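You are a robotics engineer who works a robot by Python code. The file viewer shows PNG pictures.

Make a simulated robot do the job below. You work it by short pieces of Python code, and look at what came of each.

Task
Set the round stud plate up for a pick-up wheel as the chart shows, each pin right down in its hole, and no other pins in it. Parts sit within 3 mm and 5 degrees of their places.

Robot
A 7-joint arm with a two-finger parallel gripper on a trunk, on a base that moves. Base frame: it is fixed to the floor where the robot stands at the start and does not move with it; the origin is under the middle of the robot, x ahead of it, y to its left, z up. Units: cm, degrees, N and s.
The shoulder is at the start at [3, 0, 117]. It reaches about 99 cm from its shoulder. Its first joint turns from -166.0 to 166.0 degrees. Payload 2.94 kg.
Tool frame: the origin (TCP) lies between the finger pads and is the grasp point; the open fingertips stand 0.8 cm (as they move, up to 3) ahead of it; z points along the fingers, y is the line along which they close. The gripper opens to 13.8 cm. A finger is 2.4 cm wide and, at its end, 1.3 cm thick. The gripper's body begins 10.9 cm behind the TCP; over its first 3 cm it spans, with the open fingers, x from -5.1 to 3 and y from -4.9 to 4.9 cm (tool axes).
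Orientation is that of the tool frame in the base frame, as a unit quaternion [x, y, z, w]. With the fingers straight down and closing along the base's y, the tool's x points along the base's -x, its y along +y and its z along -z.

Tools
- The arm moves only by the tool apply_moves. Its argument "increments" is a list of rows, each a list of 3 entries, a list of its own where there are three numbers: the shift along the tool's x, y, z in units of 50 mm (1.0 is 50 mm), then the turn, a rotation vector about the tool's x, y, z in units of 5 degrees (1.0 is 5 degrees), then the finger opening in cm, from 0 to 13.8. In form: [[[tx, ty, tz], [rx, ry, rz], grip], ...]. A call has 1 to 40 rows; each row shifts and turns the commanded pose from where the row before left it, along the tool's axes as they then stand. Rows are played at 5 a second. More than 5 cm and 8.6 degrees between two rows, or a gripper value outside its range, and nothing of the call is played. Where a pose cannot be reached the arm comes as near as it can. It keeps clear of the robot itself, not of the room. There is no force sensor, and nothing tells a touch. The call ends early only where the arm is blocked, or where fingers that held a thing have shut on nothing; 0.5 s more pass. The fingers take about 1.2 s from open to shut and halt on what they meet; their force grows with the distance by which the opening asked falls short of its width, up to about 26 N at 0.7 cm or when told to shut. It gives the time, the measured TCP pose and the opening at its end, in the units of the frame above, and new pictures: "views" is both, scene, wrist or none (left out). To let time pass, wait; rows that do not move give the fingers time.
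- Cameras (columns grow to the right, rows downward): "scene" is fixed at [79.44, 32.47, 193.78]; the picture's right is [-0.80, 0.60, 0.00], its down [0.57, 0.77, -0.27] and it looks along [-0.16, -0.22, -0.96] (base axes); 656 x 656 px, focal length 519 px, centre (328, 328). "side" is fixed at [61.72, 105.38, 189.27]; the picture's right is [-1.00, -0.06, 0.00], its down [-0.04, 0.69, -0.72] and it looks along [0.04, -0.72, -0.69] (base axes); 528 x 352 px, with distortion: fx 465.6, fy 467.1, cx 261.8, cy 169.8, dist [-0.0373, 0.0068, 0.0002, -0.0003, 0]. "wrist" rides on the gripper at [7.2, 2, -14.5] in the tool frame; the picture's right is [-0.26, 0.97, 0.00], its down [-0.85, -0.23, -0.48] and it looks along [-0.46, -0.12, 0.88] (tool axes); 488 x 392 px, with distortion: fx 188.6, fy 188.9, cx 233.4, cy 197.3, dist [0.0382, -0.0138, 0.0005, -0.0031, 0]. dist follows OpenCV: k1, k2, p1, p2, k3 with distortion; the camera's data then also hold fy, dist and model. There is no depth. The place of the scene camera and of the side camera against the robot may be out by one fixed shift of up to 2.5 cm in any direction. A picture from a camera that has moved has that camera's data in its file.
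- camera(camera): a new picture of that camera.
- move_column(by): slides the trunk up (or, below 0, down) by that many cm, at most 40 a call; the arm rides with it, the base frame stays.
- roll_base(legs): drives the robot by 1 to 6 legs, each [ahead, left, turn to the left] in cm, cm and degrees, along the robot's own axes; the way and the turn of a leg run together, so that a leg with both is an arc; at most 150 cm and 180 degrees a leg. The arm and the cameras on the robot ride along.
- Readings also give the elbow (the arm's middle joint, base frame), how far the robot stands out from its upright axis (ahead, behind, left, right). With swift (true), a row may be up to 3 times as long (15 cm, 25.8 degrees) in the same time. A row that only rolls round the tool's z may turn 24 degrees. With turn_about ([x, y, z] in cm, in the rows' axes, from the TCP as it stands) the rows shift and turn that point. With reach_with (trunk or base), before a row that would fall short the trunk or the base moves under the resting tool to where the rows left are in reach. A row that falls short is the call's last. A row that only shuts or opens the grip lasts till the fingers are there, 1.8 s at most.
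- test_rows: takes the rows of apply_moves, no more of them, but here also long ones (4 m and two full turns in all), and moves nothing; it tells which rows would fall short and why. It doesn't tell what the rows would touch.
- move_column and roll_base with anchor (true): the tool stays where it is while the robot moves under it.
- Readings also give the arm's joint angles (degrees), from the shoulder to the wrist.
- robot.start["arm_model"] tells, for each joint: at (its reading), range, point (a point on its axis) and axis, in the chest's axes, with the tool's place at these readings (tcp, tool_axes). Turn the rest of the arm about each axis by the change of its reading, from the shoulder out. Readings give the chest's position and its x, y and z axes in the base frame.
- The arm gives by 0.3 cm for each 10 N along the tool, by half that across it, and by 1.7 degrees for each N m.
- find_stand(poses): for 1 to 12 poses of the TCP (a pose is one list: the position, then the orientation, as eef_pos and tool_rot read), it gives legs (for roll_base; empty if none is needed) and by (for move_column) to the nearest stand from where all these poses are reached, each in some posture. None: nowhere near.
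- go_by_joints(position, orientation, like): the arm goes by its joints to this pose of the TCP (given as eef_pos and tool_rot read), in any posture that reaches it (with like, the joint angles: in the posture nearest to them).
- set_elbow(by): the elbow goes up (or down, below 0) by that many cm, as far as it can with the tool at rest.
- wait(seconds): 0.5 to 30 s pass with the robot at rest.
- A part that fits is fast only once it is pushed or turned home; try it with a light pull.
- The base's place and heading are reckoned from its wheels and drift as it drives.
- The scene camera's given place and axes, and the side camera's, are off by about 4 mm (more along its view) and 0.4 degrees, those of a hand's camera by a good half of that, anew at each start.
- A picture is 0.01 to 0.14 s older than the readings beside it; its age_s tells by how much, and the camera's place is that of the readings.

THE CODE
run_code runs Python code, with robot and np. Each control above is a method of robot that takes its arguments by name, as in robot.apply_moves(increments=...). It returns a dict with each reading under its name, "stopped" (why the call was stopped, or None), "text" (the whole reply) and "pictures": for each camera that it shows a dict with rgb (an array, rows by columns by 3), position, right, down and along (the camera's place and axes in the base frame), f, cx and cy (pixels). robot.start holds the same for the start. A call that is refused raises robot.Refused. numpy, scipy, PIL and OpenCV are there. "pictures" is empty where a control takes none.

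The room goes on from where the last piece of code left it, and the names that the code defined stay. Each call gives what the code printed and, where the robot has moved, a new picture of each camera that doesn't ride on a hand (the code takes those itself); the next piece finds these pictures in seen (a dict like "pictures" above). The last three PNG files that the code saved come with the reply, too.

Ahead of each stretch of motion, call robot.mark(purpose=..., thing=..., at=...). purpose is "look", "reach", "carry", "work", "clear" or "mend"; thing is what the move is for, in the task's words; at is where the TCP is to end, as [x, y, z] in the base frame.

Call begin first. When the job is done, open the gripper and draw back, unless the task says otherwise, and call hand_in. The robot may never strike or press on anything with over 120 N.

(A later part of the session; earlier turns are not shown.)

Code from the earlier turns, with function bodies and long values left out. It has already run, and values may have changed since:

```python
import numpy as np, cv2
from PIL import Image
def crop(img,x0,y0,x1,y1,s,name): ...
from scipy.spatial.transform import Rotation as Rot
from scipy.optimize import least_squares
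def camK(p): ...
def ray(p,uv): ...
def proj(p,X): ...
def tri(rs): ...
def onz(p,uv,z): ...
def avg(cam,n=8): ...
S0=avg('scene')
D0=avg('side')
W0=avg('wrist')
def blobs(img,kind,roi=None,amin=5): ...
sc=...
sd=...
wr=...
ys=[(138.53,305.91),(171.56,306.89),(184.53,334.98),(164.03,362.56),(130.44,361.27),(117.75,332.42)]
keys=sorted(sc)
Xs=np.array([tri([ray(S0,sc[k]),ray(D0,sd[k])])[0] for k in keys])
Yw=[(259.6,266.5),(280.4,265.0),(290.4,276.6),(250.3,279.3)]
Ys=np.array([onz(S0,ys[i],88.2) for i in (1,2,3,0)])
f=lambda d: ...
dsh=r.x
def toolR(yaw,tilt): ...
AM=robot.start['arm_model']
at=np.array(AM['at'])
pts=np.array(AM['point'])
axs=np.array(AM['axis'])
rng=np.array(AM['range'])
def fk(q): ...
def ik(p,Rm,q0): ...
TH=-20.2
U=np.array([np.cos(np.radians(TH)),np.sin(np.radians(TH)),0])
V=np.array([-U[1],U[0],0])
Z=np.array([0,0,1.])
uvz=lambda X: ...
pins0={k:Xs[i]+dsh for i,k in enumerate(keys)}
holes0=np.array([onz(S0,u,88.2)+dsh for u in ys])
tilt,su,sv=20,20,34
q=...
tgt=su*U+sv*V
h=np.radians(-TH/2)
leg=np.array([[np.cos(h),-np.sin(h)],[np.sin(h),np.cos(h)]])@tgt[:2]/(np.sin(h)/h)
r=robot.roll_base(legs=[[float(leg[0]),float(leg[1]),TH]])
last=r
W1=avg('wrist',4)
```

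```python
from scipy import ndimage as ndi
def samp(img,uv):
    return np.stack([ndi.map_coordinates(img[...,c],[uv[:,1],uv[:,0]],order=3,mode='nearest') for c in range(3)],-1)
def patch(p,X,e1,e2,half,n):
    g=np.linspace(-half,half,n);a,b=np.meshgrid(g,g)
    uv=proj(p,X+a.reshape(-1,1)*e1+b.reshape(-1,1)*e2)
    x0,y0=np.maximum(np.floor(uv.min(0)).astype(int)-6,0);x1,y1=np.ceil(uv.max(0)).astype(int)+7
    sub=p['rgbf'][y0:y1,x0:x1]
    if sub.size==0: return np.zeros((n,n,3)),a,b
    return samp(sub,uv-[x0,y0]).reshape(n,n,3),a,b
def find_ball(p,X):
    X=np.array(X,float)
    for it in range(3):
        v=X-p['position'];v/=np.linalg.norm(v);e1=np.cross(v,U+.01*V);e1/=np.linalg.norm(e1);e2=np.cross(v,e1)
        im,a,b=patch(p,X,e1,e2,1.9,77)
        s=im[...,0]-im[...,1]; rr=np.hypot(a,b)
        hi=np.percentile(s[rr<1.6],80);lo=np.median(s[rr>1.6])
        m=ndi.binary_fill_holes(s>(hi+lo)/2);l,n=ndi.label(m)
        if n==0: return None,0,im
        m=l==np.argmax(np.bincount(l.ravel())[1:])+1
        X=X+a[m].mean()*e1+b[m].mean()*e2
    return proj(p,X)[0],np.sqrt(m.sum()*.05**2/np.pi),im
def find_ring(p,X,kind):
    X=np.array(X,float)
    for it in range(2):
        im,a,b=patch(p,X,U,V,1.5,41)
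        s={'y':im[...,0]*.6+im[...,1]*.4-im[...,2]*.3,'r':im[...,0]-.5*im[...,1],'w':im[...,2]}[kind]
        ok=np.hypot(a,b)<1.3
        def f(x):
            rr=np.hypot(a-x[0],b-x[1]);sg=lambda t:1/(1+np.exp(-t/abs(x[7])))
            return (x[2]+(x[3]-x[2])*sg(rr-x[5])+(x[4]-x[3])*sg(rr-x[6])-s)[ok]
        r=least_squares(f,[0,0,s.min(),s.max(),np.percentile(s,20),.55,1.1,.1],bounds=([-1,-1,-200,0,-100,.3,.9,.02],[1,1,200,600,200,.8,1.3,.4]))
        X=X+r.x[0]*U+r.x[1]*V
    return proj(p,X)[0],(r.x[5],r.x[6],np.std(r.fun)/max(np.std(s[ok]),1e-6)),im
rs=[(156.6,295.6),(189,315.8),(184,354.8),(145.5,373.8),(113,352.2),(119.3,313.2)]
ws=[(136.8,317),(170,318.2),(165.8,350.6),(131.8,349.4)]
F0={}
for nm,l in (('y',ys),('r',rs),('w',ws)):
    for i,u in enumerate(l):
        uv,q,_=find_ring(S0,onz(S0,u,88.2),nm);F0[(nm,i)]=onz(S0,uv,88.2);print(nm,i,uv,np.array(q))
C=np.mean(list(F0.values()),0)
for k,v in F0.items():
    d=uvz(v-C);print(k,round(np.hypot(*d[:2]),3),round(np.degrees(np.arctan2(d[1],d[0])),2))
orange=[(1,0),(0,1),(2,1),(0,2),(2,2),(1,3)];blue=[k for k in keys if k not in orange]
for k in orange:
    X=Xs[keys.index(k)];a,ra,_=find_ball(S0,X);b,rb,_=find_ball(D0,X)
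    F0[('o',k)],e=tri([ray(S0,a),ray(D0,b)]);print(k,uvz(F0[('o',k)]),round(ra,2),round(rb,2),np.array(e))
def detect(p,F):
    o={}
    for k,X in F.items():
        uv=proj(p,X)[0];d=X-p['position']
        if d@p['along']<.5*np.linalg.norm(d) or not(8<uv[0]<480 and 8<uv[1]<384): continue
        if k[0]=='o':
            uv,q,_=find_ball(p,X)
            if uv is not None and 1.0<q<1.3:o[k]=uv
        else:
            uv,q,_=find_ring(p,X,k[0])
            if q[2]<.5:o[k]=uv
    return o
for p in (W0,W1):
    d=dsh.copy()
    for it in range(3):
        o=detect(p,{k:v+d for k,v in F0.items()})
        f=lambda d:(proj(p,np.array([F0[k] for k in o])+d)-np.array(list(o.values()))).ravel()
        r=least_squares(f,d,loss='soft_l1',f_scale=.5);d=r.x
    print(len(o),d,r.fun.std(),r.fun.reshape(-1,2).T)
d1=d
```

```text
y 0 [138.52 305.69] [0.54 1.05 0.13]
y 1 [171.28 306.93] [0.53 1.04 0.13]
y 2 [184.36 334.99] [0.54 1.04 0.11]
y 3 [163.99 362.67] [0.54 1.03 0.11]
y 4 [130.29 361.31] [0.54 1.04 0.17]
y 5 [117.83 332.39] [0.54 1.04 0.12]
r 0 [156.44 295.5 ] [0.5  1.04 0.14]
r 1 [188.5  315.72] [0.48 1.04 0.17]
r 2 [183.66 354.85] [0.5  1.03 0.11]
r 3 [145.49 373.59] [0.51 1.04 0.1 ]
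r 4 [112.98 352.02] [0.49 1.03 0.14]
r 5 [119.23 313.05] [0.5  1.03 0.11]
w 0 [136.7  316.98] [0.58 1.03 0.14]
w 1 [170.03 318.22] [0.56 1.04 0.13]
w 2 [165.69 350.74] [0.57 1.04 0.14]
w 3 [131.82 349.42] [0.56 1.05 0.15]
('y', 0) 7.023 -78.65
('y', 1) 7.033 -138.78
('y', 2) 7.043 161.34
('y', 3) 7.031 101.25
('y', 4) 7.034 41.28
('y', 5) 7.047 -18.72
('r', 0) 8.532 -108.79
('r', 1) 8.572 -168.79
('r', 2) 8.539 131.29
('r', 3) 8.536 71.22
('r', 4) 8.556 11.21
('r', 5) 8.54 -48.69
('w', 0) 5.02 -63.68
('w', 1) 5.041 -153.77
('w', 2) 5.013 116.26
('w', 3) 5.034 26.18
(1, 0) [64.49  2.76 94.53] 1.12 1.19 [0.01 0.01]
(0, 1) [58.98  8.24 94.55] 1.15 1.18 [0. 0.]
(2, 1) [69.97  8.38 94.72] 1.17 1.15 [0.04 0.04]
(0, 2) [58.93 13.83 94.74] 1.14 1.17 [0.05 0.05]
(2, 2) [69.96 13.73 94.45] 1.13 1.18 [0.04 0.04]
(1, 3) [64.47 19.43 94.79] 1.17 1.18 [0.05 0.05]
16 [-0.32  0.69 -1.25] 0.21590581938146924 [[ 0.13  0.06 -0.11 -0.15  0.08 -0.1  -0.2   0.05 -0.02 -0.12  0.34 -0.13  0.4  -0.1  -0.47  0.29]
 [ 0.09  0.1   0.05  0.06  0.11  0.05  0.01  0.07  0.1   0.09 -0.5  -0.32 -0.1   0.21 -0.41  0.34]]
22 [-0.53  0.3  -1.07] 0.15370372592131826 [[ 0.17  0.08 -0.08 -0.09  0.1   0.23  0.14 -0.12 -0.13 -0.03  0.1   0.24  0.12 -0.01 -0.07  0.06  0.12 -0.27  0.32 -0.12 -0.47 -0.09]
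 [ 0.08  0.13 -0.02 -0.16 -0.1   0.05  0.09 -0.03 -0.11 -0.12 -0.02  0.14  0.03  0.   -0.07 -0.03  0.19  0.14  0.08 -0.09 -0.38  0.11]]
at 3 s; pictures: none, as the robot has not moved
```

```python
from scipy.spatial.transform import Slerp
def pose(r): return np.array(r['eef_pos'],float),Rot.from_quat(r['tool_rot'])
def to_rows(p0,R0,seq):
    rows=[];p,R=np.array(p0,float),R0
    for q,Q,g in seq:
        rows.append([(R.inv().apply(q-p)/5).tolist(),(np.degrees((R.inv()*Q).as_rotvec())/5).tolist(),float(g)]);p,R=q,Q
    return rows
def smooth_path(ws,rad):
    ws=[np.array(w,float) for w in ws];out=[ws[0]]
    for i in range(1,len(ws)-1):
        a,b,c=ws[i-1:i+2];la,lc=np.linalg.norm(b-a),np.linalg.norm(c-b)
        ra=min(rad,la*(.5 if i>1 else .999));rc=min(rad,lc*(.5 if i<len(ws)-2 else .999))
        A=b+(a-b)/la*ra;Cc=b+(c-b)/lc*rc
        out+=[(1-t)**2*A+2*t*(1-t)*b+t*t*Cc for t in np.linspace(0,1,12)]
    out=np.array(out+[ws[-1]]);s=np.r_[0,np.cumsum(np.linalg.norm(np.diff(out,axis=0),axis=1))]
    return out,s
def plan(ws,R1,g0,g1,step=3.5,rad=3,nmin=3,gwin=(0,.8),rwin=(0,1),start=None):
    p0,R0=start or pose(last)
    if R1 is None:R1=R0
    o,s=smooth_path([p0]+list(ws),rad)
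    ang=np.degrees((R0.inv()*R1).magnitude())/(rwin[1]-rwin[0])
    n=max(nmin,int(np.ceil(1.5*s[-1]/step)),int(np.ceil(1.5*ang/6)))
    sl=Slerp([0,1],Rot.concatenate([R0,R1]));seq=[]
    for i in range(1,n+1):
        t=i/n;e=3*t*t-2*t**3
        q=np.array([np.interp(e*s[-1],s,o[:,k]) for k in range(3)])
        w=lambda win:float(np.clip((e-win[0])/(win[1]-win[0]),0,1))
        seq.append((q,sl(w(rwin)),g0+(g1-g0)*w(gwin)))
    return to_rows(p0,R0,seq)
def run(rows):
    global last
    last=robot.apply_moves(increments=rows)
    print('stopped',last['stopped'],'t',last['t'],'uvz',uvz(last['eef_pos']),'rot err',np.degrees((RG.inv()*pose(last)[1]).as_rotvec()),'grip',last['grip_width'],'q',last['joint angles'],'chest',last['chest position'])
    return last
RG=toolR(TH,20);ZT=RG.apply([0,0,1])
xyz=lambda a:a[0]*U+a[1]*V+a[2]*Z
W1['pose']=pose(last);views=[W1]
def look(n=4):
    p=avg('wrist',n);p['pose']=pose(last);views.append(p);return p
G=xyz([58.95,19.38,94.4])+d1
T=G+5.5*Z-1.9*ZT
rows=plan([T],RG,13.8,4.0)
print(len(rows),robot.test_rows(increments=rows)['text'])
robot.mark(purpose='reach',thing='blue pin 1',at=(G-1.9*ZT).tolist())
run(rows)
W2=look()
crop(W2['rgb'],0,0,488,392,2,'a.png');crop(W2['rgb'],160,110,310,260,7,'b.png')
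```

```text
8 every row is in reach
stopped None t 5.3 uvz [ 57.85  19.58 100.58] rot err [ 0.31 -0.06  0.11] grip 4.04 q [-19.3, 6.3, -49.5, 140.4, 40.4, 22.5, -65.3] chest [30.28, 24.68, 116.95]
at 5 s; pictures: scene, side, a.png, b.png
```

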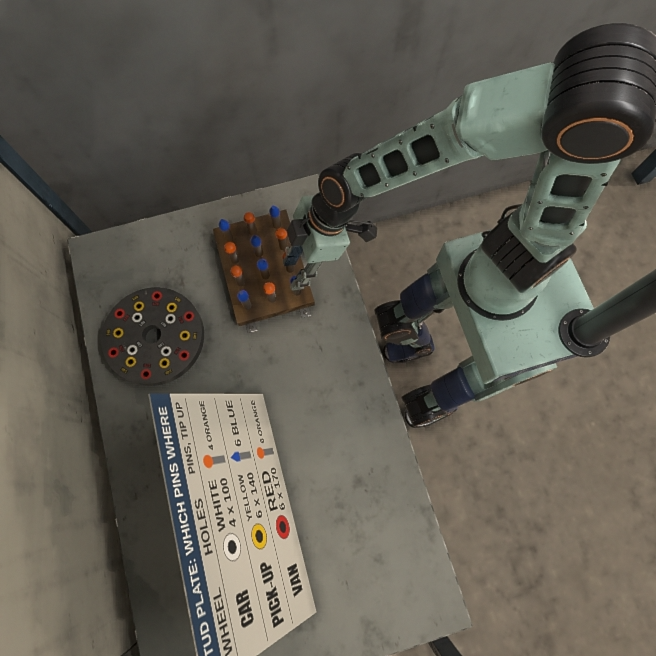

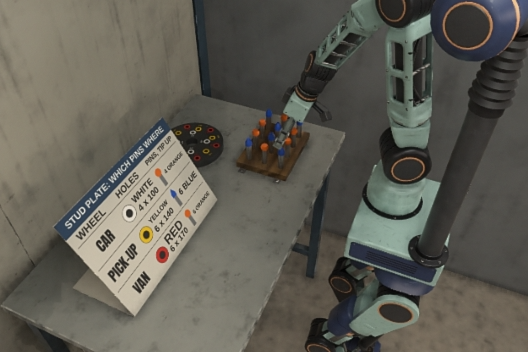

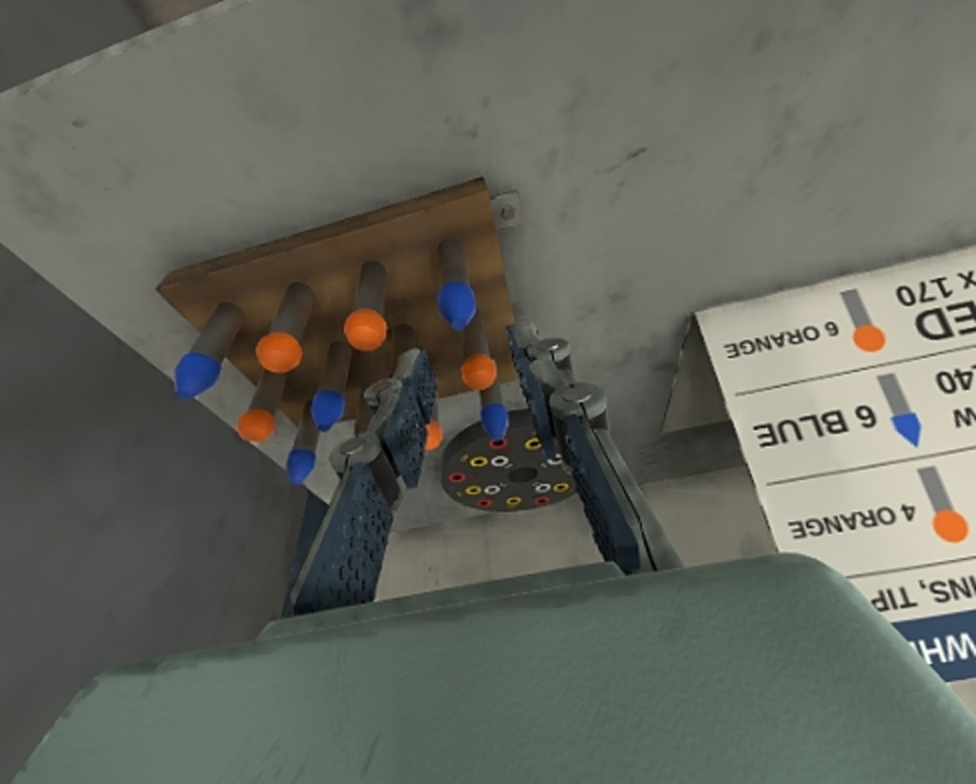

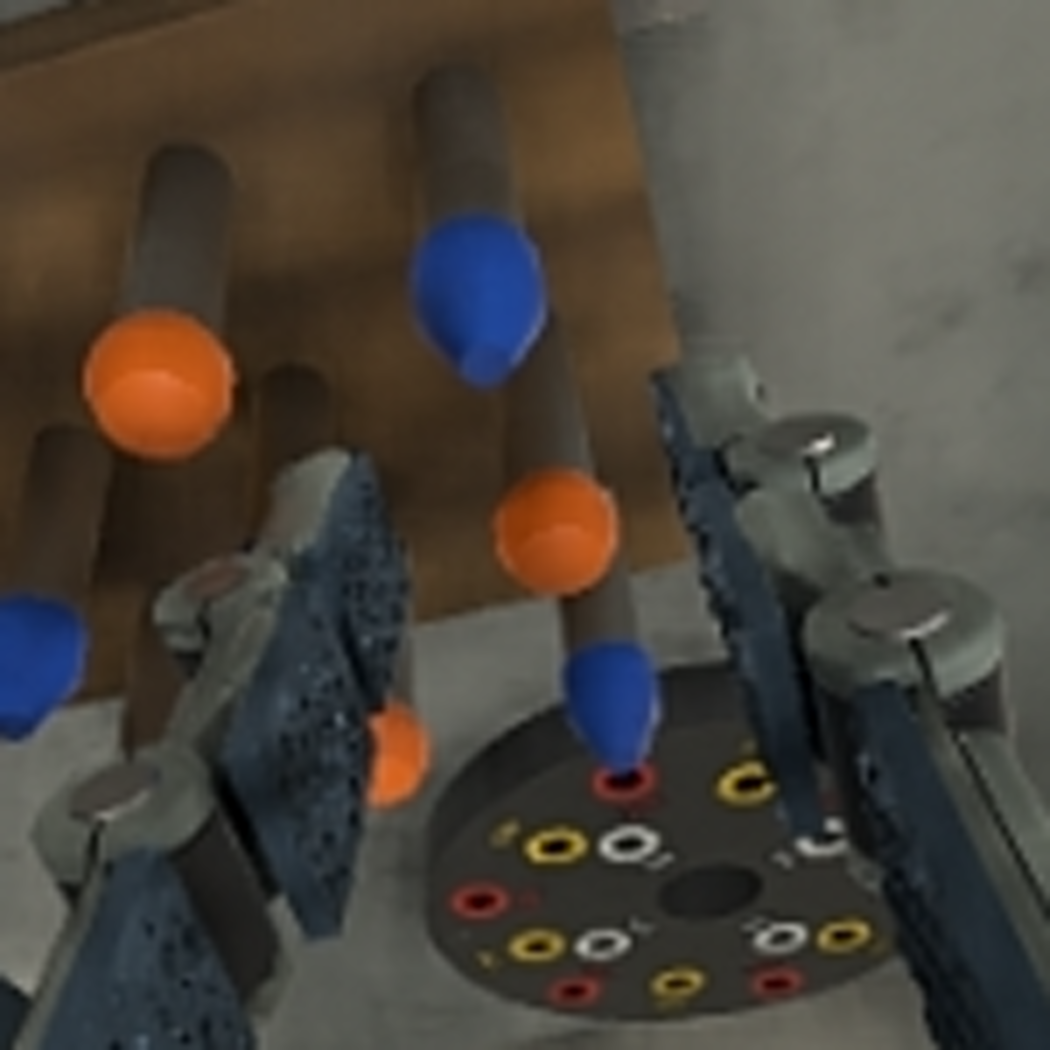

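```python
ANG={'y':(7.0,-78.72,-60),'r':(8.5,-108.75,-60),'w':(5.0,-63.74,-90)}
def plate_pts(x):
    o={}
    for k in F0:
        if k[0]!='o':
            r_,a0,da=ANG[k[0]];a=np.radians(a0+da*k[1]+x[3]);o[k]=x[:3]+r_*(np.cos(a)*U+np.sin(a)*V)
    return o
def adj(p,loc=np.zeros(6),glob=np.zeros(6),about=None):
    q=dict(p);R=camK(p)[2].T;c=np.array(p['position'],float)
    c=c+R@loc[:3];R=R@Rot.from_rotvec(np.radians(loc[3:])).as_matrix()
    G_=Rot.from_rotvec(np.radians(glob[3:])).as_matrix();ab=c if about is None else about
    c=ab+G_@(c-ab)+glob[:3];R=G_@R
    q['position']=c;q['right'],q['down'],q['along']=R.T;return q
S0['obs']=detect(S0,F0);D0['obs']=detect(D0,F0)
W0['obs']=detect(W0,{k:v+[-.32,.69,-1.25] for k,v in F0.items()})
F={k:v+d1 for k,v in F0.items()}
for p in views:p['obs']=detect(p,F)
def unpack(x,vs):
    Fm=plate_pts(x[:4])
    for i,k in enumerate(orange):Fm[('o',k)]=x[4+3*i:7+3*i]
    he=x[22:28];sh=x[28:31]
    cams=[adj(S0,x[31:37],np.r_[sh,0,0,0]),adj(D0,x[37:43],np.r_[sh,0,0,0]),adj(W0,he,x[43:49])]
    cams+=[adj(p,he,x[49+6*i:55+6*i],p['pose'][0]) for i,p in enumerate(vs)]
    return Fm,he,cams
xb=np.r_[C+d1,0,np.ravel([F[('o',k)] for k in orange]),np.zeros(27)]
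def BA(verbose=True):
    global xb,F,HE,cams
    vs=views;x0=np.r_[xb,np.zeros(49+6*len(vs)-len(xb))]
    sig=np.r_[[.2]*3,[.25]*3,[1.5]*3,[.4,.4,.8,.5,.5,.5]*2,[.5,.5,.06,.1,.1,.6],[.06,.06,.06,.08,.08,.08]*len(vs)]
    def f(x):
        Fm,he,cs=unpack(x,vs);res=[]
        for c in cs:
            if c['obs']:
                e=(proj(c,np.array([Fm[k] for k in c['obs']]))-np.array(list(c['obs'].values())))/np.array([[.25 if k[0]=='o' else .12] for k in c['obs']])
                res.append((e/(1+(e/2)**2)**.35).ravel())
        return np.r_[np.concatenate(res),x[22:]/sig]
    r=least_squares(f,x0,max_nfev=25);xb=r.x;F,HE,cams=unpack(xb,vs)
    sd_=np.sqrt(np.diag(np.linalg.inv(r.jac.T@r.jac)))
    print('plate',uvz(xb[:3]),round(xb[3],2),sd_[:4],'HE',HE,sd_[22:28])
    if verbose:
        for i,c in enumerate(cams):
            if c['obs']:
                e=np.linalg.norm(proj(c,np.array([F[k] for k in c['obs']]))-np.array(list(c['obs'].values())),axis=1)
                print(i,len(e),round(np.median(e),2),[(k,round(v,1)) for k,v in zip(c['obs'],e) if v>.6],xb[31+6*i:37+6*i])
BA()
print({k:uvz(F[('o',k)]) for k in orange})
def blue_contour(p,X,half=2.6):
    v=X-p['position'];v/=np.linalg.norm(v);e1=np.cross(v,U+.01*V);e1/=np.linalg.norm(e1);e2=np.cross(v,e1)
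    n=131;im,a,b=patch(p,X,e1,e2,half,n)
    s=im[...,2]-.5*(im[...,0]+im[...,1]);hi=np.median(s[np.hypot(a,b)<.7]);lo=np.median(s[np.hypot(a,b)>2])
    m=s>(hi+lo)/2;l,_=ndi.label(m);m=l==l[n//2,n//2]
    c=max(cv2.findContours(m.astype(np.uint8),cv2.RETR_EXTERNAL,cv2.CHAIN_APPROX_NONE)[0],key=len)[:,0]
    ab=np.c_[a[c[:,1],c[:,0]],b[c[:,1],c[:,0]]];ab+=.02*ab/np.linalg.norm(ab,axis=1,keepdims=True)
    return proj(p,X+ab[:,:1]*e1+ab[:,1:]*e2)
th=np.linspace(0,2*np.pi,48,endpoint=False);circ=np.outer(np.cos(th),U)+np.outer(np.sin(th),V);dirs=np.c_[np.cos(th[::2]),np.sin(th[::2])]
def head_pts(B,sh,ax=Z): return np.vstack([B+sh[0]*circ,B+sh[1]*ax+sh[0]*circ,B+sh[2]*ax+sh[3]*circ])
grid=lambda k:xyz([58.95+5.52*k[0],2.76+5.55*k[1],94.5])+d1
cont={}
for k in blue:
    for ci in range(5):
        if (k,ci) in [((1,2),4),((2,0),3)]:continue
        cont[(k,ci)]=(blue_contour(cams[ci],grid(k))@dirs.T).max(0)
def f(x):
    return np.concatenate([(proj(cams[ci],head_pts(np.r_[x[5+2*blue.index(k):7+2*blue.index(k)],x[4]],x[:4]))@dirs.T).max(0)-s for (k,ci),s in cont.items()])
r=least_squares(f,np.r_[1,1,2.6,.4,92.3,np.ravel([grid(k)[:2] for k in blue])],loss='soft_l1',f_scale=.3)
print('head',r.x[:5],r.fun.std());HS=r.x[:4];ZB=r.x[4]
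PB={k:np.r_[r.x[5+2*i:7+2*i],ZB] for i,k in enumerate(blue)};print({k:uvz(v) for k,v in PB.items()})
def overlay(p,sets,box,s,name):
    x0,y0,x1,y1=box;im=cv2.resize(p['rgb'][y0:y1,x0:x1],None,fx=s,fy=s,interpolation=cv2.INTER_CUBIC)
    im=(255*(im/255.)**.7).astype(np.uint8)
    for X,col in sets:
        for u in proj(p,X):cv2.circle(im,(int(round((u[0]-x0+.5)*s-.5)),int(round((u[1]-y0+.5)*s-.5))),1,col,-1)
    Image.fromarray(im).save(name)
p0,R0=W2['pose'];c=cams[4]
fing=np.array([p0+R0.apply([x,y,z]) for x in(-1.2,1.2) for y in(-2.02,2.02) for z in np.arange(-2,3.01,.5)])
overlay(c,[(fing,(255,255,0)),(head_pts(PB[(0,3)],HS),(0,255,0))],(160,110,310,260),7,'a.png')
```

```text
plate [90.36 19.72 87.44] -0.18 [0.19 0.24 0.17 0.19] HE [ 0.03  0.1   0.09 -0.15 -0.11 -0.17] [0.19 0.17 0.17 0.1  0.13 0.16]
0 22 0.04 [] [-0.1   0.12  0.05  0.21  0.15  0.17]
1 18 0.07 [(('r', 4), np.float64(0.7))] [0.16 0.03 0.17 0.16 0.06 0.01]
2 16 0.05 [] [ 0.03 -0.19 -0.01  0.03 -0.03 -0.3 ]
3 22 0.05 [] [-0.01 -0.   -0.03 -0.01 -0.01 -0.04]
4 13 0.07 [(('o', (2, 1)), np.float64(18.0))] [ 0.01  0.01  0.04 -0.03  0.04  0.04]
{(1, 0): array([63.98,  2.92, 93.87]), (0, 1): array([58.51,  8.43, 93.9 ]), (2, 1): array([69.44,  8.4 , 93.92]), (0, 2): array([58.45, 13.91, 93.98]), (2, 2): array([69.45, 13.89, 93.82]), (1, 3): array([63.98, 19.39, 93.9 ])}
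head [ 0.97  1.11  2.44  0.41 93.02] 0.24756683247355335
{(0, 0): array([58.52,  2.9 , 93.02]), (0, 3): array([58.48, 19.4 , 93.02]), (1, 1): array([63.99,  8.4 , 93.02]), (1, 2): array([64.02, 13.91, 93.02]), (2, 0): array([69.5 ,  2.9 , 93.02]), (2, 3): array([69.49, 19.42, 93.02])}
at 5 s; pictures: a.png
```

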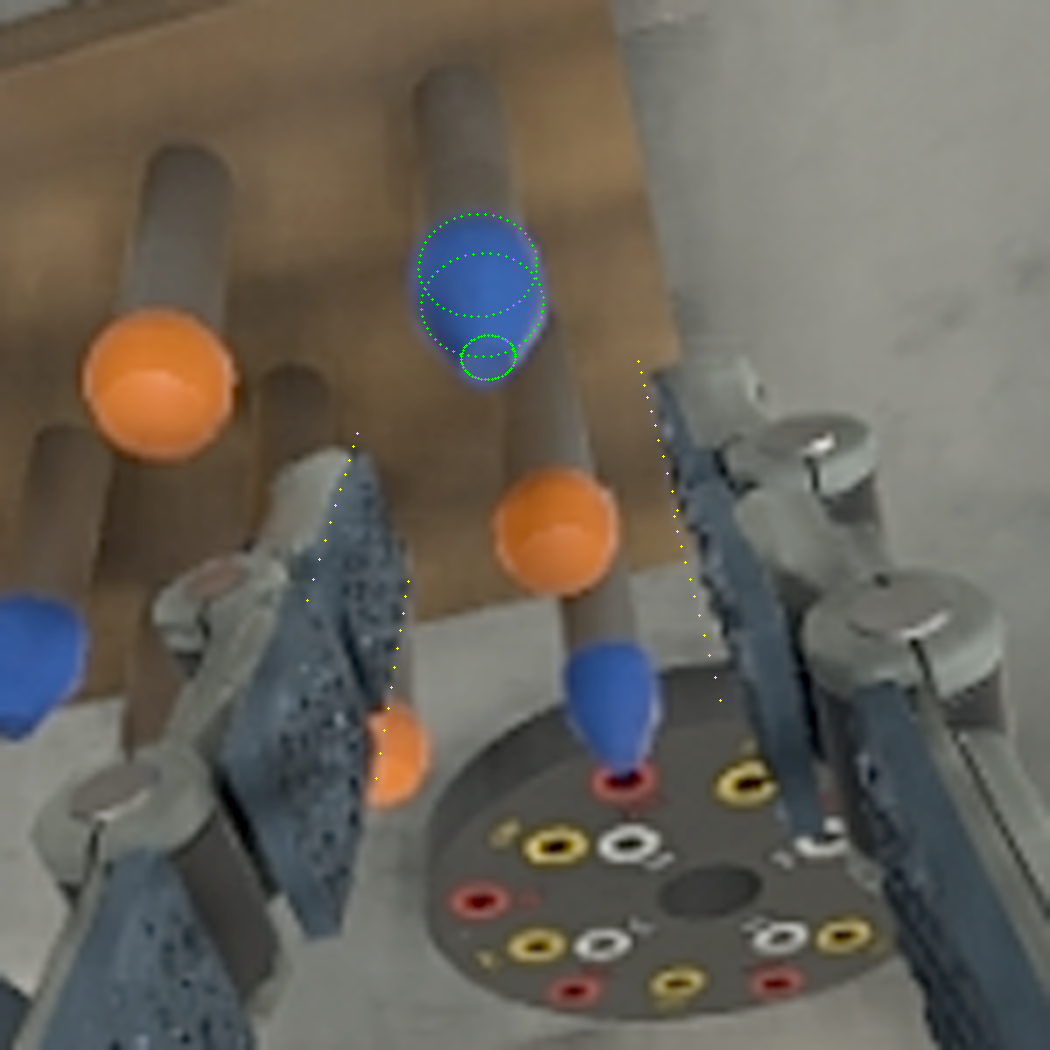

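```python
GZ=1.4
T=PB[(0,3)]+.5*Z-.11*V-GZ*ZT
rows=plan([T],RG,4.0,4.0,step=2)
print(len(rows),uvz(T),robot.test_rows(increments=rows)['text'])
robot.mark(purpose='reach',thing='blue pin 1',at=T.tolist())
run(rows)
W3=look()
def clean_obs(p,tol=3):
    c=adj(p,HE);o=detect(c,F)
    p['obs']={k:u for k,u in o.items() if np.linalg.norm(proj(c,F[k])[0]-u)<tol}
clean_obs(W2);clean_obs(W3);BA()
p0,R0=W3['pose'];c=cams[-1]
fing=np.array([p0+R0.apply([x,y,z]) for x in(-1.2,1.2) for y in(-2.02,2.02) for z in np.arange(-2,2.6,.5)])
overlay(c,[(fing,(255,255,0)),(head_pts(PB[(0,3)],HS),(0,255,0))],(160,110,310,260),7,'a.png')
```

```text
5 [58.   19.29 94.83] every row is in reach
stopped None t 6.5 uvz [57.93 19.11 94.82] rot err [-0.18  0.14 -0.17] grip 4.04 q [-5.5, 17.7, -37.4, 141.6, 74.0, 21.2, -99.1] chest [30.29, 24.68, 116.91]
plate [90.37 19.7  87.44] -0.23 [0.18 0.23 0.16 0.18] HE [ 0.03  0.11  0.11 -0.14 -0.11 -0.13] [0.19 0.16 0.16 0.08 0.13 0.15]
0 22 0.04 [] [-0.08  0.12  0.05  0.23  0.15  0.22]
1 18 0.07 [(('r', 4), np.float64(0.7))] [0.14 0.02 0.2  0.17 0.08 0.05]
2 16 0.04 [] [ 0.03 -0.16 -0.01  0.01 -0.03 -0.33]
3 22 0.05 [] [-0.01 -0.01 -0.03 -0.02  0.   -0.06]
4 12 0.07 [] [ 0.    0.    0.03 -0.04  0.04  0.02]
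5 13 0.05 [] [ 0.01  0.01  0.02  0.02 -0.01  0.04]
at 7 s; pictures: scene, side, a.png
```

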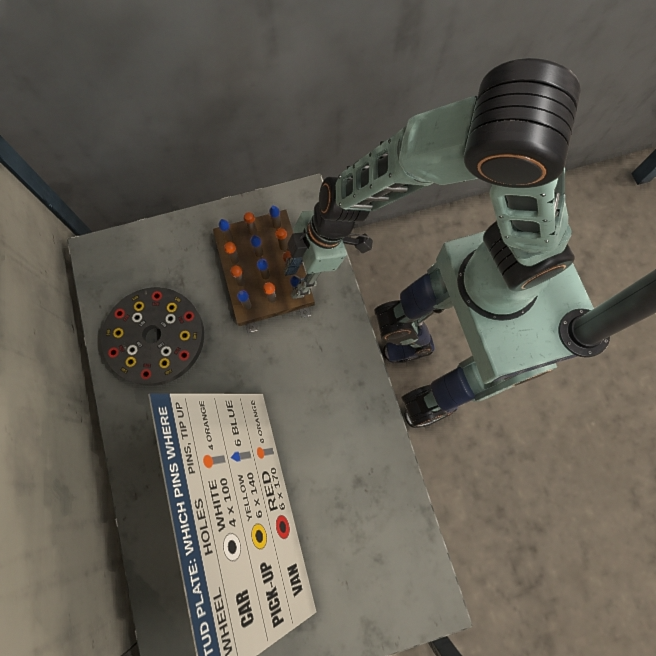

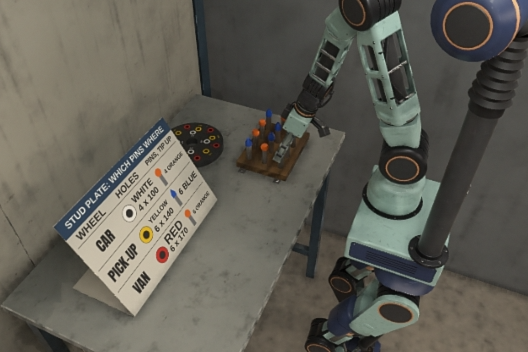

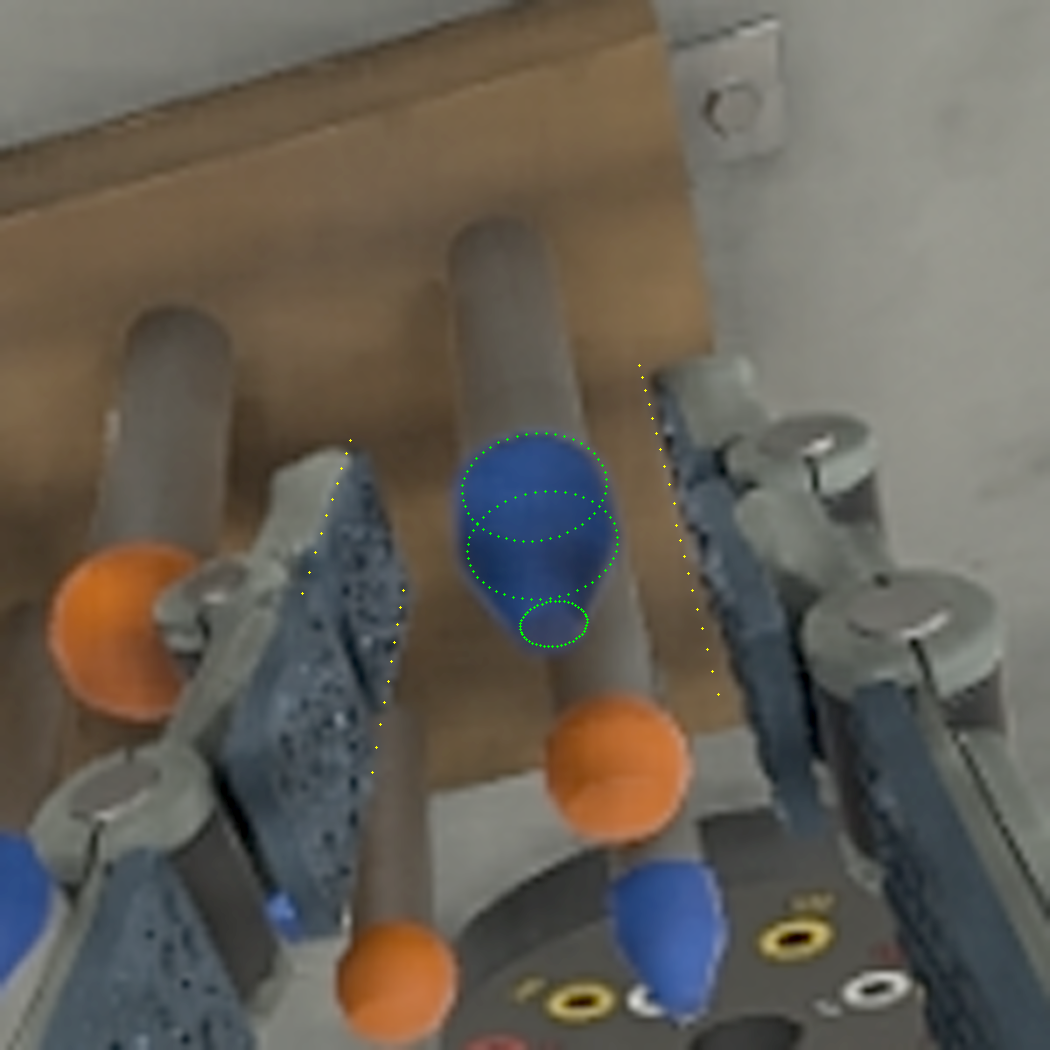

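```python
c=cams[-1];B=PB[(0,3)]
def upright(c,B,half=3,n=600,gam=.6):
    v=B-c['position'];v/=np.linalg.norm(v);e1=np.cross(v,Z);e1/=np.linalg.norm(e1);e2=np.cross(v,e1)
    im,a,b=patch(c,B,e1,e2,half,n);return (255*(np.clip(im,0,255)/255)**gam).astype(np.uint8)
ims=[upright(c,PB[k]+Z,2,400) for k in [(0,3),(0,0),(2,3)]]
ims2=[upright(cams[-2],PB[k]+Z,2,400) for k in [(0,3),(0,0),(2,0)]]
Image.fromarray(np.vstack([np.hstack(ims),np.hstack(ims2)])).save('a.png')
crop(W3['rgb'],0,0,488,392,2,'b.png')
```

```text
at 7 s; pictures: a.png, b.png
```

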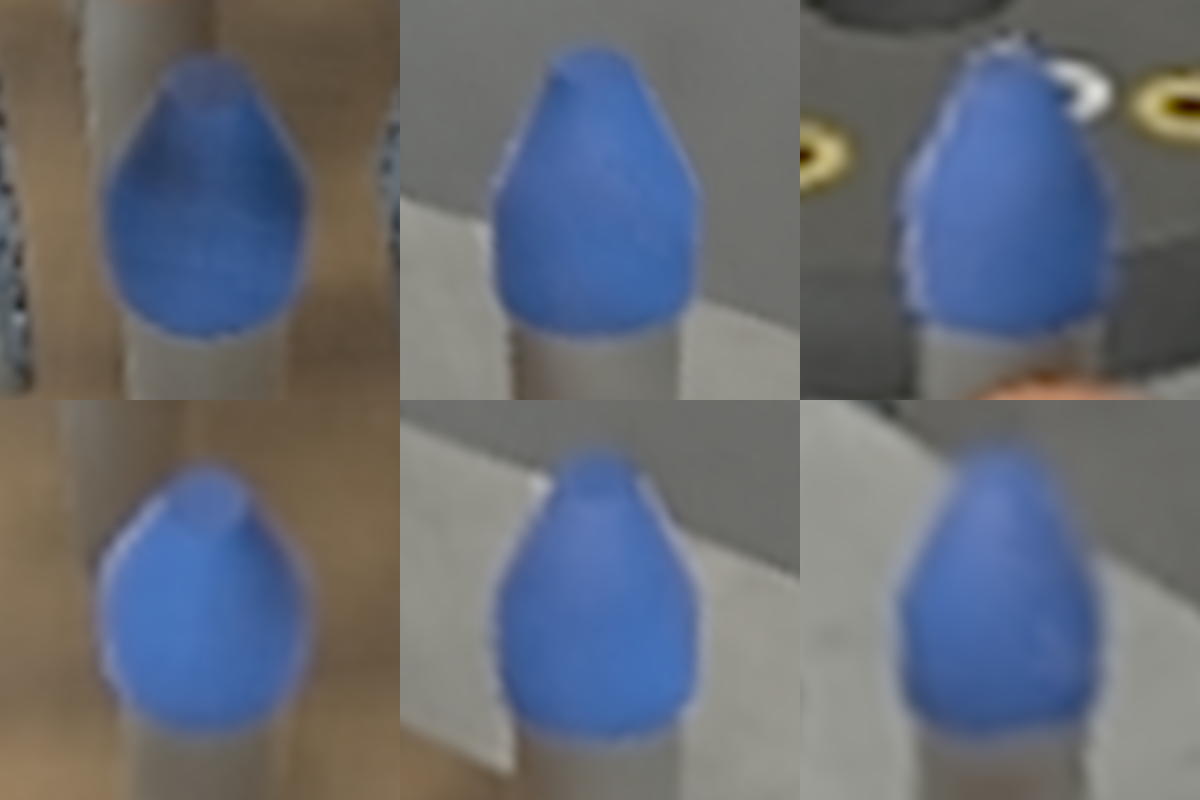

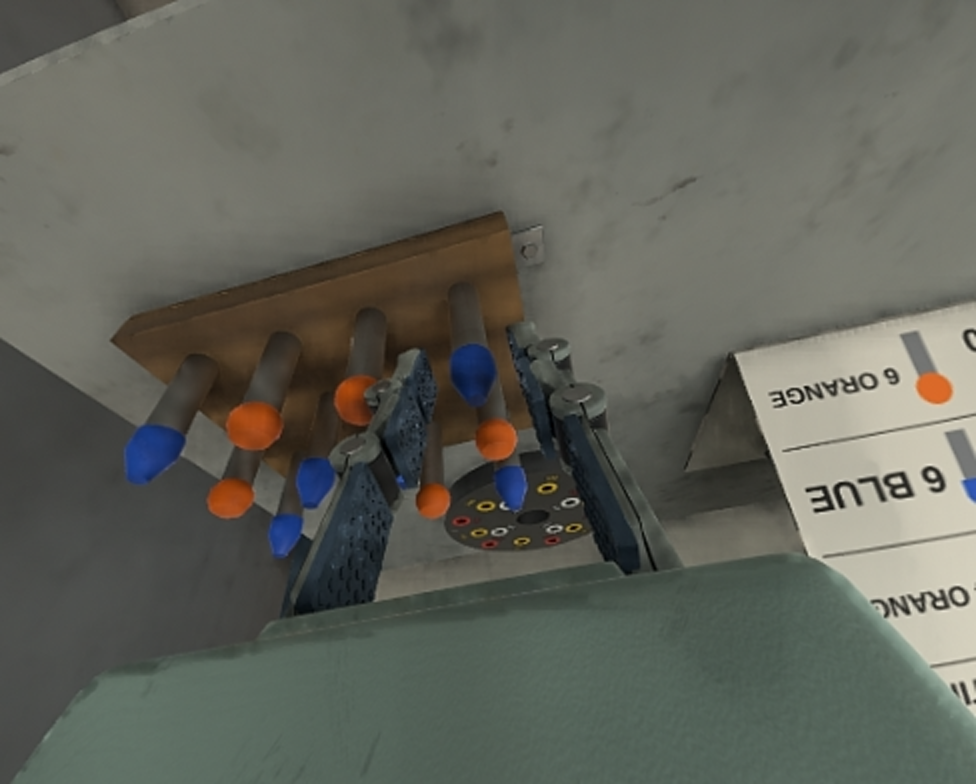

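```python
CMD=list(pose(last))
def run(rows):
    global last
    last=robot.apply_moves(increments=rows)
    for t,w,g in rows:
        CMD[0]=CMD[0]+CMD[1].apply(np.array(t)*5);CMD[1]=CMD[1]*Rot.from_rotvec(np.radians(np.array(w)*5))
    print('stopped',last['stopped'],'t',last['t'],'uvz',uvz(last['eef_pos']),'meas-cmd',uvz(pose(last)[0]-CMD[0]),'rot err',np.degrees((RG.inv()*pose(last)[1]).as_rotvec()),'grip',last['grip_width'],'q',last['joint angles'],'chest',last['chest position'])
    return last
def go(ws,R1,g0,g1,**k): return run(plan(ws,R1,g0,g1,start=tuple(CMD),**k))
T=CMD[0]+.1*V+.04*U
robot.mark(purpose='reach',thing='blue pin 1',at=T.tolist())
run(to_rows(*CMD,[(T,RG,3.0),(T,RG,0.0)]))
W4=look();clean_obs(W4);BA(False)
c=cams[-1]
overlay(c,[(head_pts(PB[(0,3)],HS),(0,255,0))],(160,110,310,260),7,'a.png')
```

```text
stopped None t 7.2 uvz [58.02 19.35 94.87] meas-cmd [0.04 0.14 0.05] rot err [-0.18  0.14 -0.17] grip 2.07 q [-5.8, 17.6, -37.3, 141.7, 74.1, 21.0, -98.8] chest [30.28, 24.67, 116.91]
plate [90.38 19.7  87.44] -0.21 [0.17 0.23 0.16 0.18] HE [ 0.04  0.12  0.11 -0.14 -0.12 -0.14] [0.19 0.16 0.16 0.08 0.13 0.14]
at 7 s; pictures: scene, side, a.png
```

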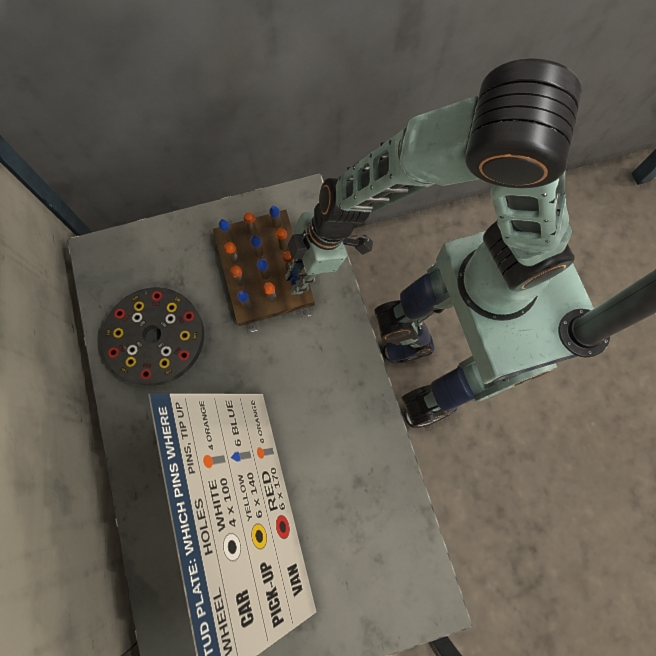

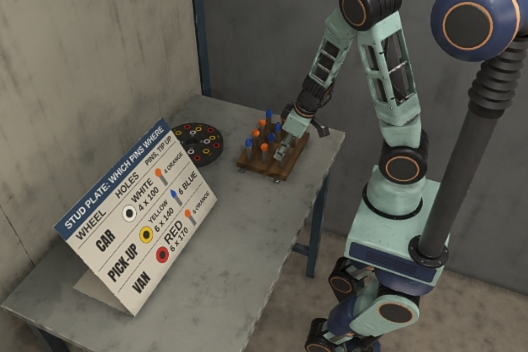

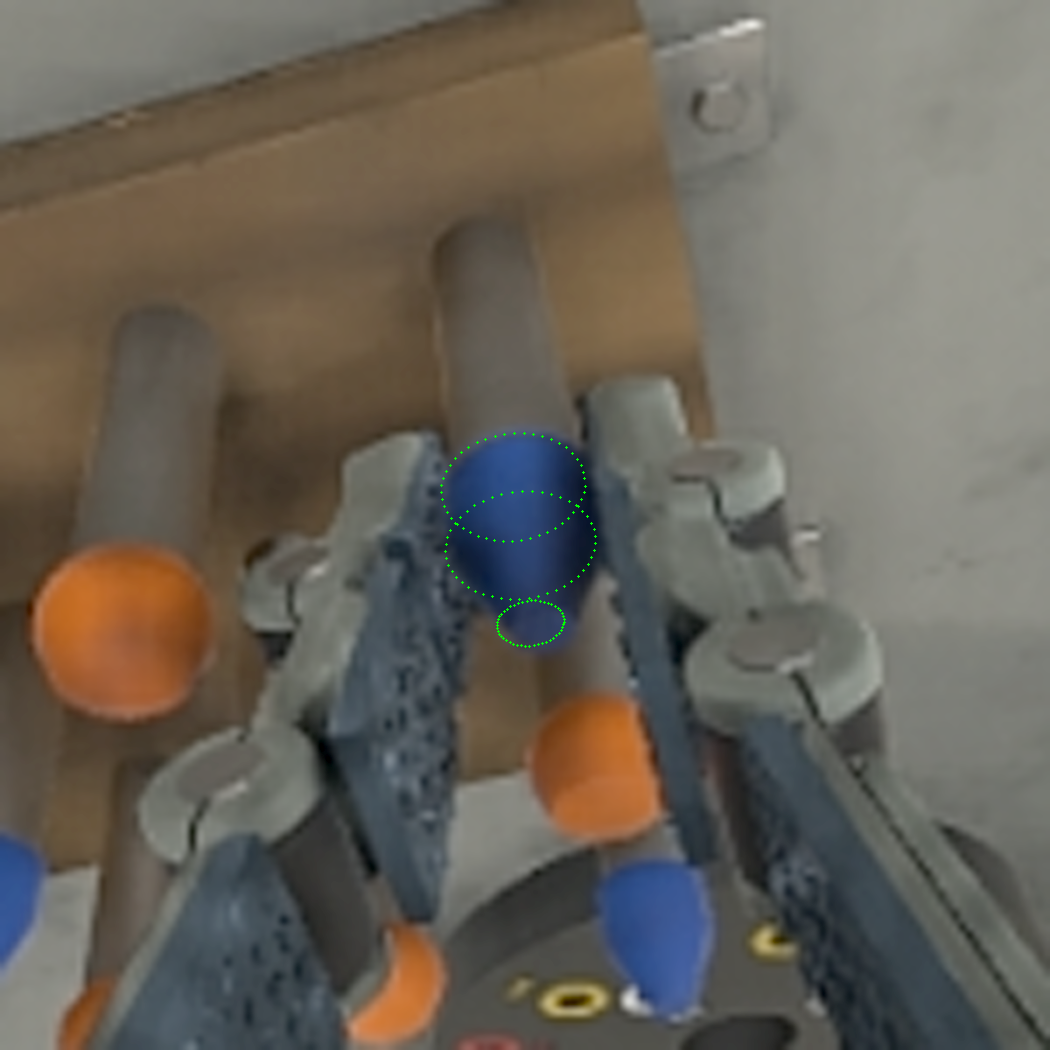

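```python
Tg=CMD[0].copy()
robot.mark(purpose='carry',thing='blue pin 1',at=(F[('y',5)]+(Tg-PB[(0,3)])+5.5*Z).tolist())
go([Tg+12*Z],RG,0,0,step=2.5)
W5=look();clean_obs(W5);BA(False)
c=cams[-1]
overlay(c,[(head_pts(PB[(0,3)]+12*Z,HS),(0,255,0))],(160,90,310,240),7,'a.png')
Dn=avg('side',4);crop(Dn['rgb'],230,70,330,180,8,'b.png')
```

```text
stopped None t 9.2 uvz [ 57.96  19.15 106.95] meas-cmd [-0.01 -0.06  0.13] rot err [-0.18  0.14 -0.17] grip 2.07 q [-24.1, -6.1, -50.8, 135.2, 8.7, 31.3, -34.5] chest [30.28, 24.67, 116.91]
plate [90.41 19.69 87.42] -0.21 [0.17 0.23 0.15 0.17] HE [ 0.04  0.13  0.14 -0.15 -0.12 -0.13] [0.19 0.15 0.16 0.07 0.13 0.14]
at 9 s; pictures: scene, side, a.png, b.png
```

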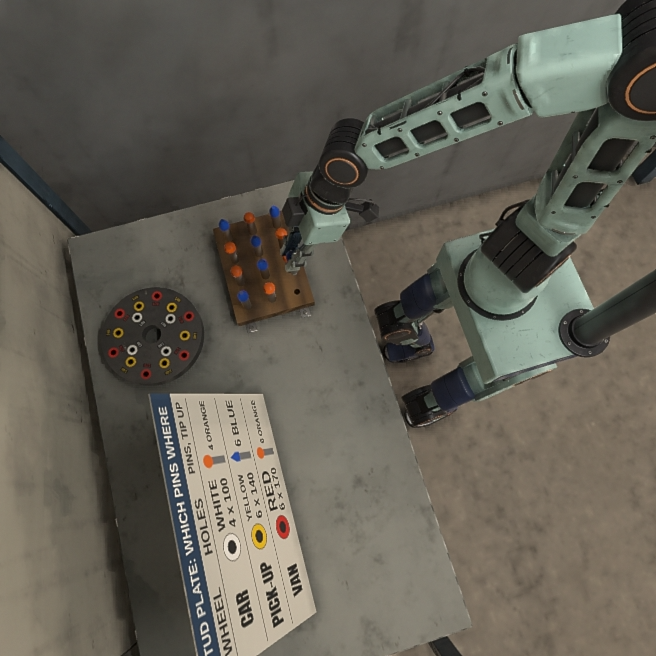

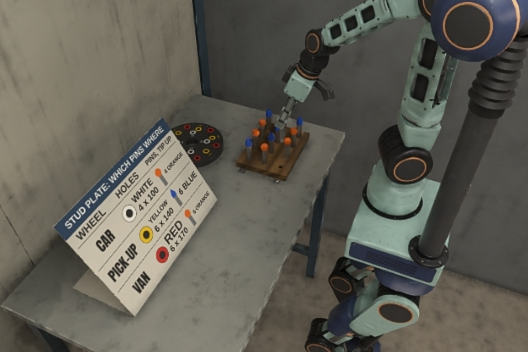

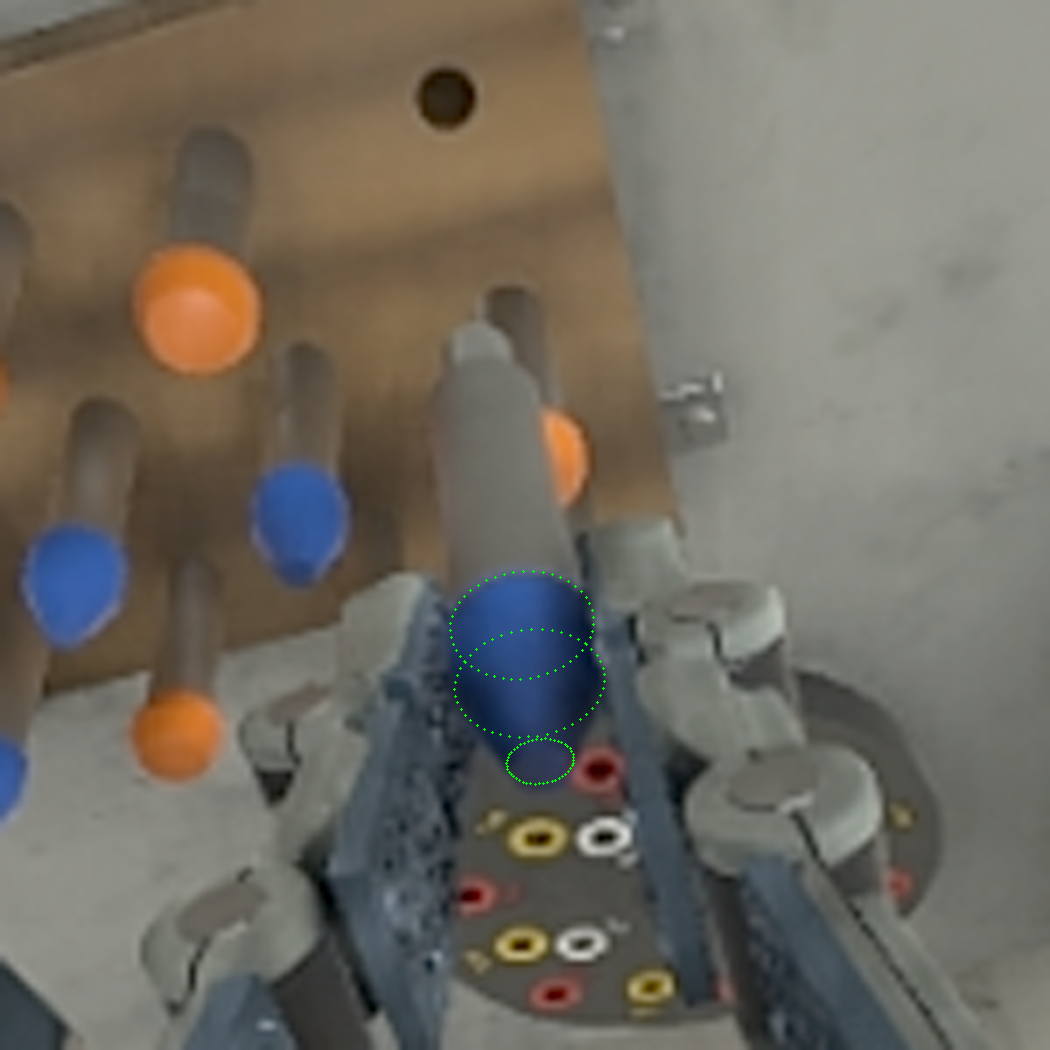

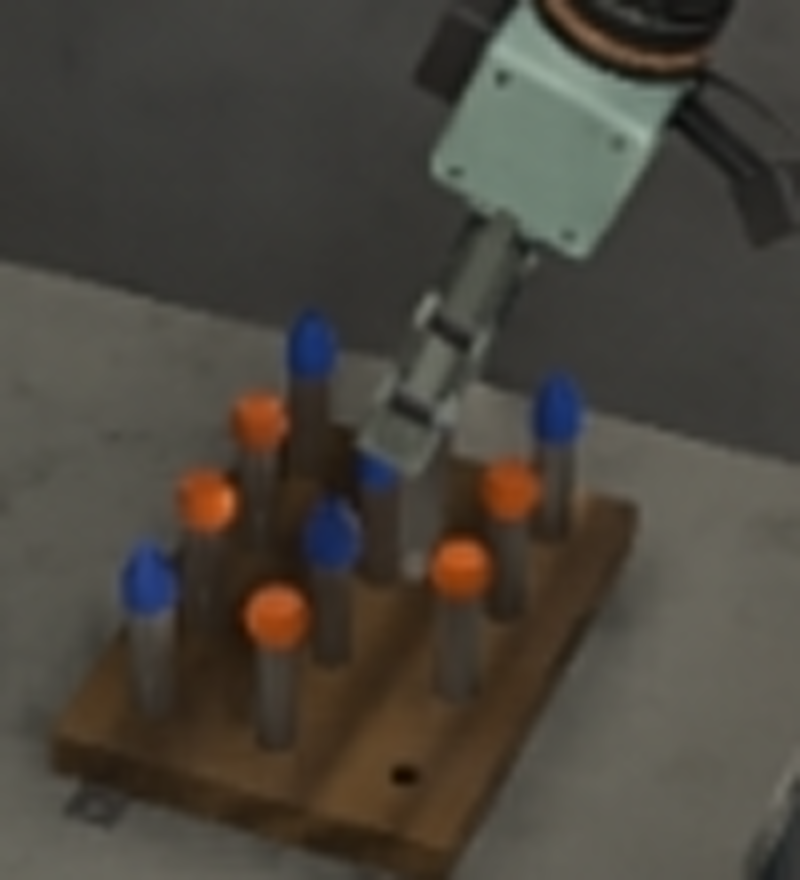

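```python
def find_hole(p,X):
    X=np.array(X,float)
    for it in range(3):
        im,a,b=patch(p,X,U,V,1.3,41);s=im[...,0];ok=np.hypot(a,b)<1.2
        def f(x):
            rr=np.hypot(a-x[0],b-x[1]);return (x[2]+(x[3]-x[2])/(1+np.exp(-(rr-x[4])/abs(x[5])))-s)[ok]
        r=least_squares(f,[0,0,s.min(),np.median(s),.55,.1]);X=X+r.x[0]*U+r.x[1]*V
    return proj(p,X)[0],r.x[4]
def fixed(name,n=4):
    p=avg(name,n);c=dict(cams[0 if name=='scene' else 1]);c['rgb'],c['rgbf']=p['rgb'],p['rgbf'];return c
Sn=fixed('scene');Dn=fixed('side');c=cams[-1]
X=PB[(0,3)]-5.3*Z
hs=[find_hole(p,X) for p in (Sn,Dn,c)];print(hs)
RH,e=tri([ray(p,h[0]) for p,h in zip((Sn,Dn,c),hs)]);print(uvz(RH),e)
def planeview(c,O,half=2.5,n=500,gam=.7):
    v=O-c['position'];e1=np.cross(v,Z);e1/=np.linalg.norm(e1)
    im,a,b=patch(c,O,e1,-Z,half,n);im=(255*(np.clip(im,0,255)/255)**gam).astype(np.uint8)
    print('view elev from vertical',np.degrees(np.arccos(-v[2]/np.linalg.norm(v))))
    for t in np.arange(-2,2.1,.5):
        k=int(round((t+half)/(2*half)*(n-1)))
        for t2 in np.arange(-2,2.1,.5):cv2.circle(im,(k,int(round((t2+half)/(2*half)*(n-1)))),1,(255,255,0) if t or t2 else (255,0,0),-1)
    return im
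def carry(X,ca,cb):
    Ra,Rb=camK(ca)[2],camK(cb)[2];return cb['position']+(Rb.T@Ra@(np.array(X)-ca['position']).T).T
O=carry(RH,cams[-2],c)
Image.fromarray(np.hstack([planeview(cams[-3],RH),planeview(cams[-2],RH),planeview(c,O)])).save('a.png')
Image.fromarray(planeview(Dn,O)).save('b.png')
```

```text
[(array([296.81, 291.2 ]), np.float64(0.6096224739356136)), (array([280.43, 166.57]), np.float64(0.5389909073464336)), (array([223.3 , 103.42]), np.float64(0.6538125652549758))]
[58.57 19.29 87.4 ] [np.float64(0.021319844994177363), np.float64(0.055216611146589885), np.float64(0.03529176475850581)]
view elev from vertical 33.04074621352874
view elev from vertical 32.966190970148645
view elev from vertical 33.08678873970977
view elev from vertical 50.64295687984455
at 9 s; pictures: a.png, b.png
```

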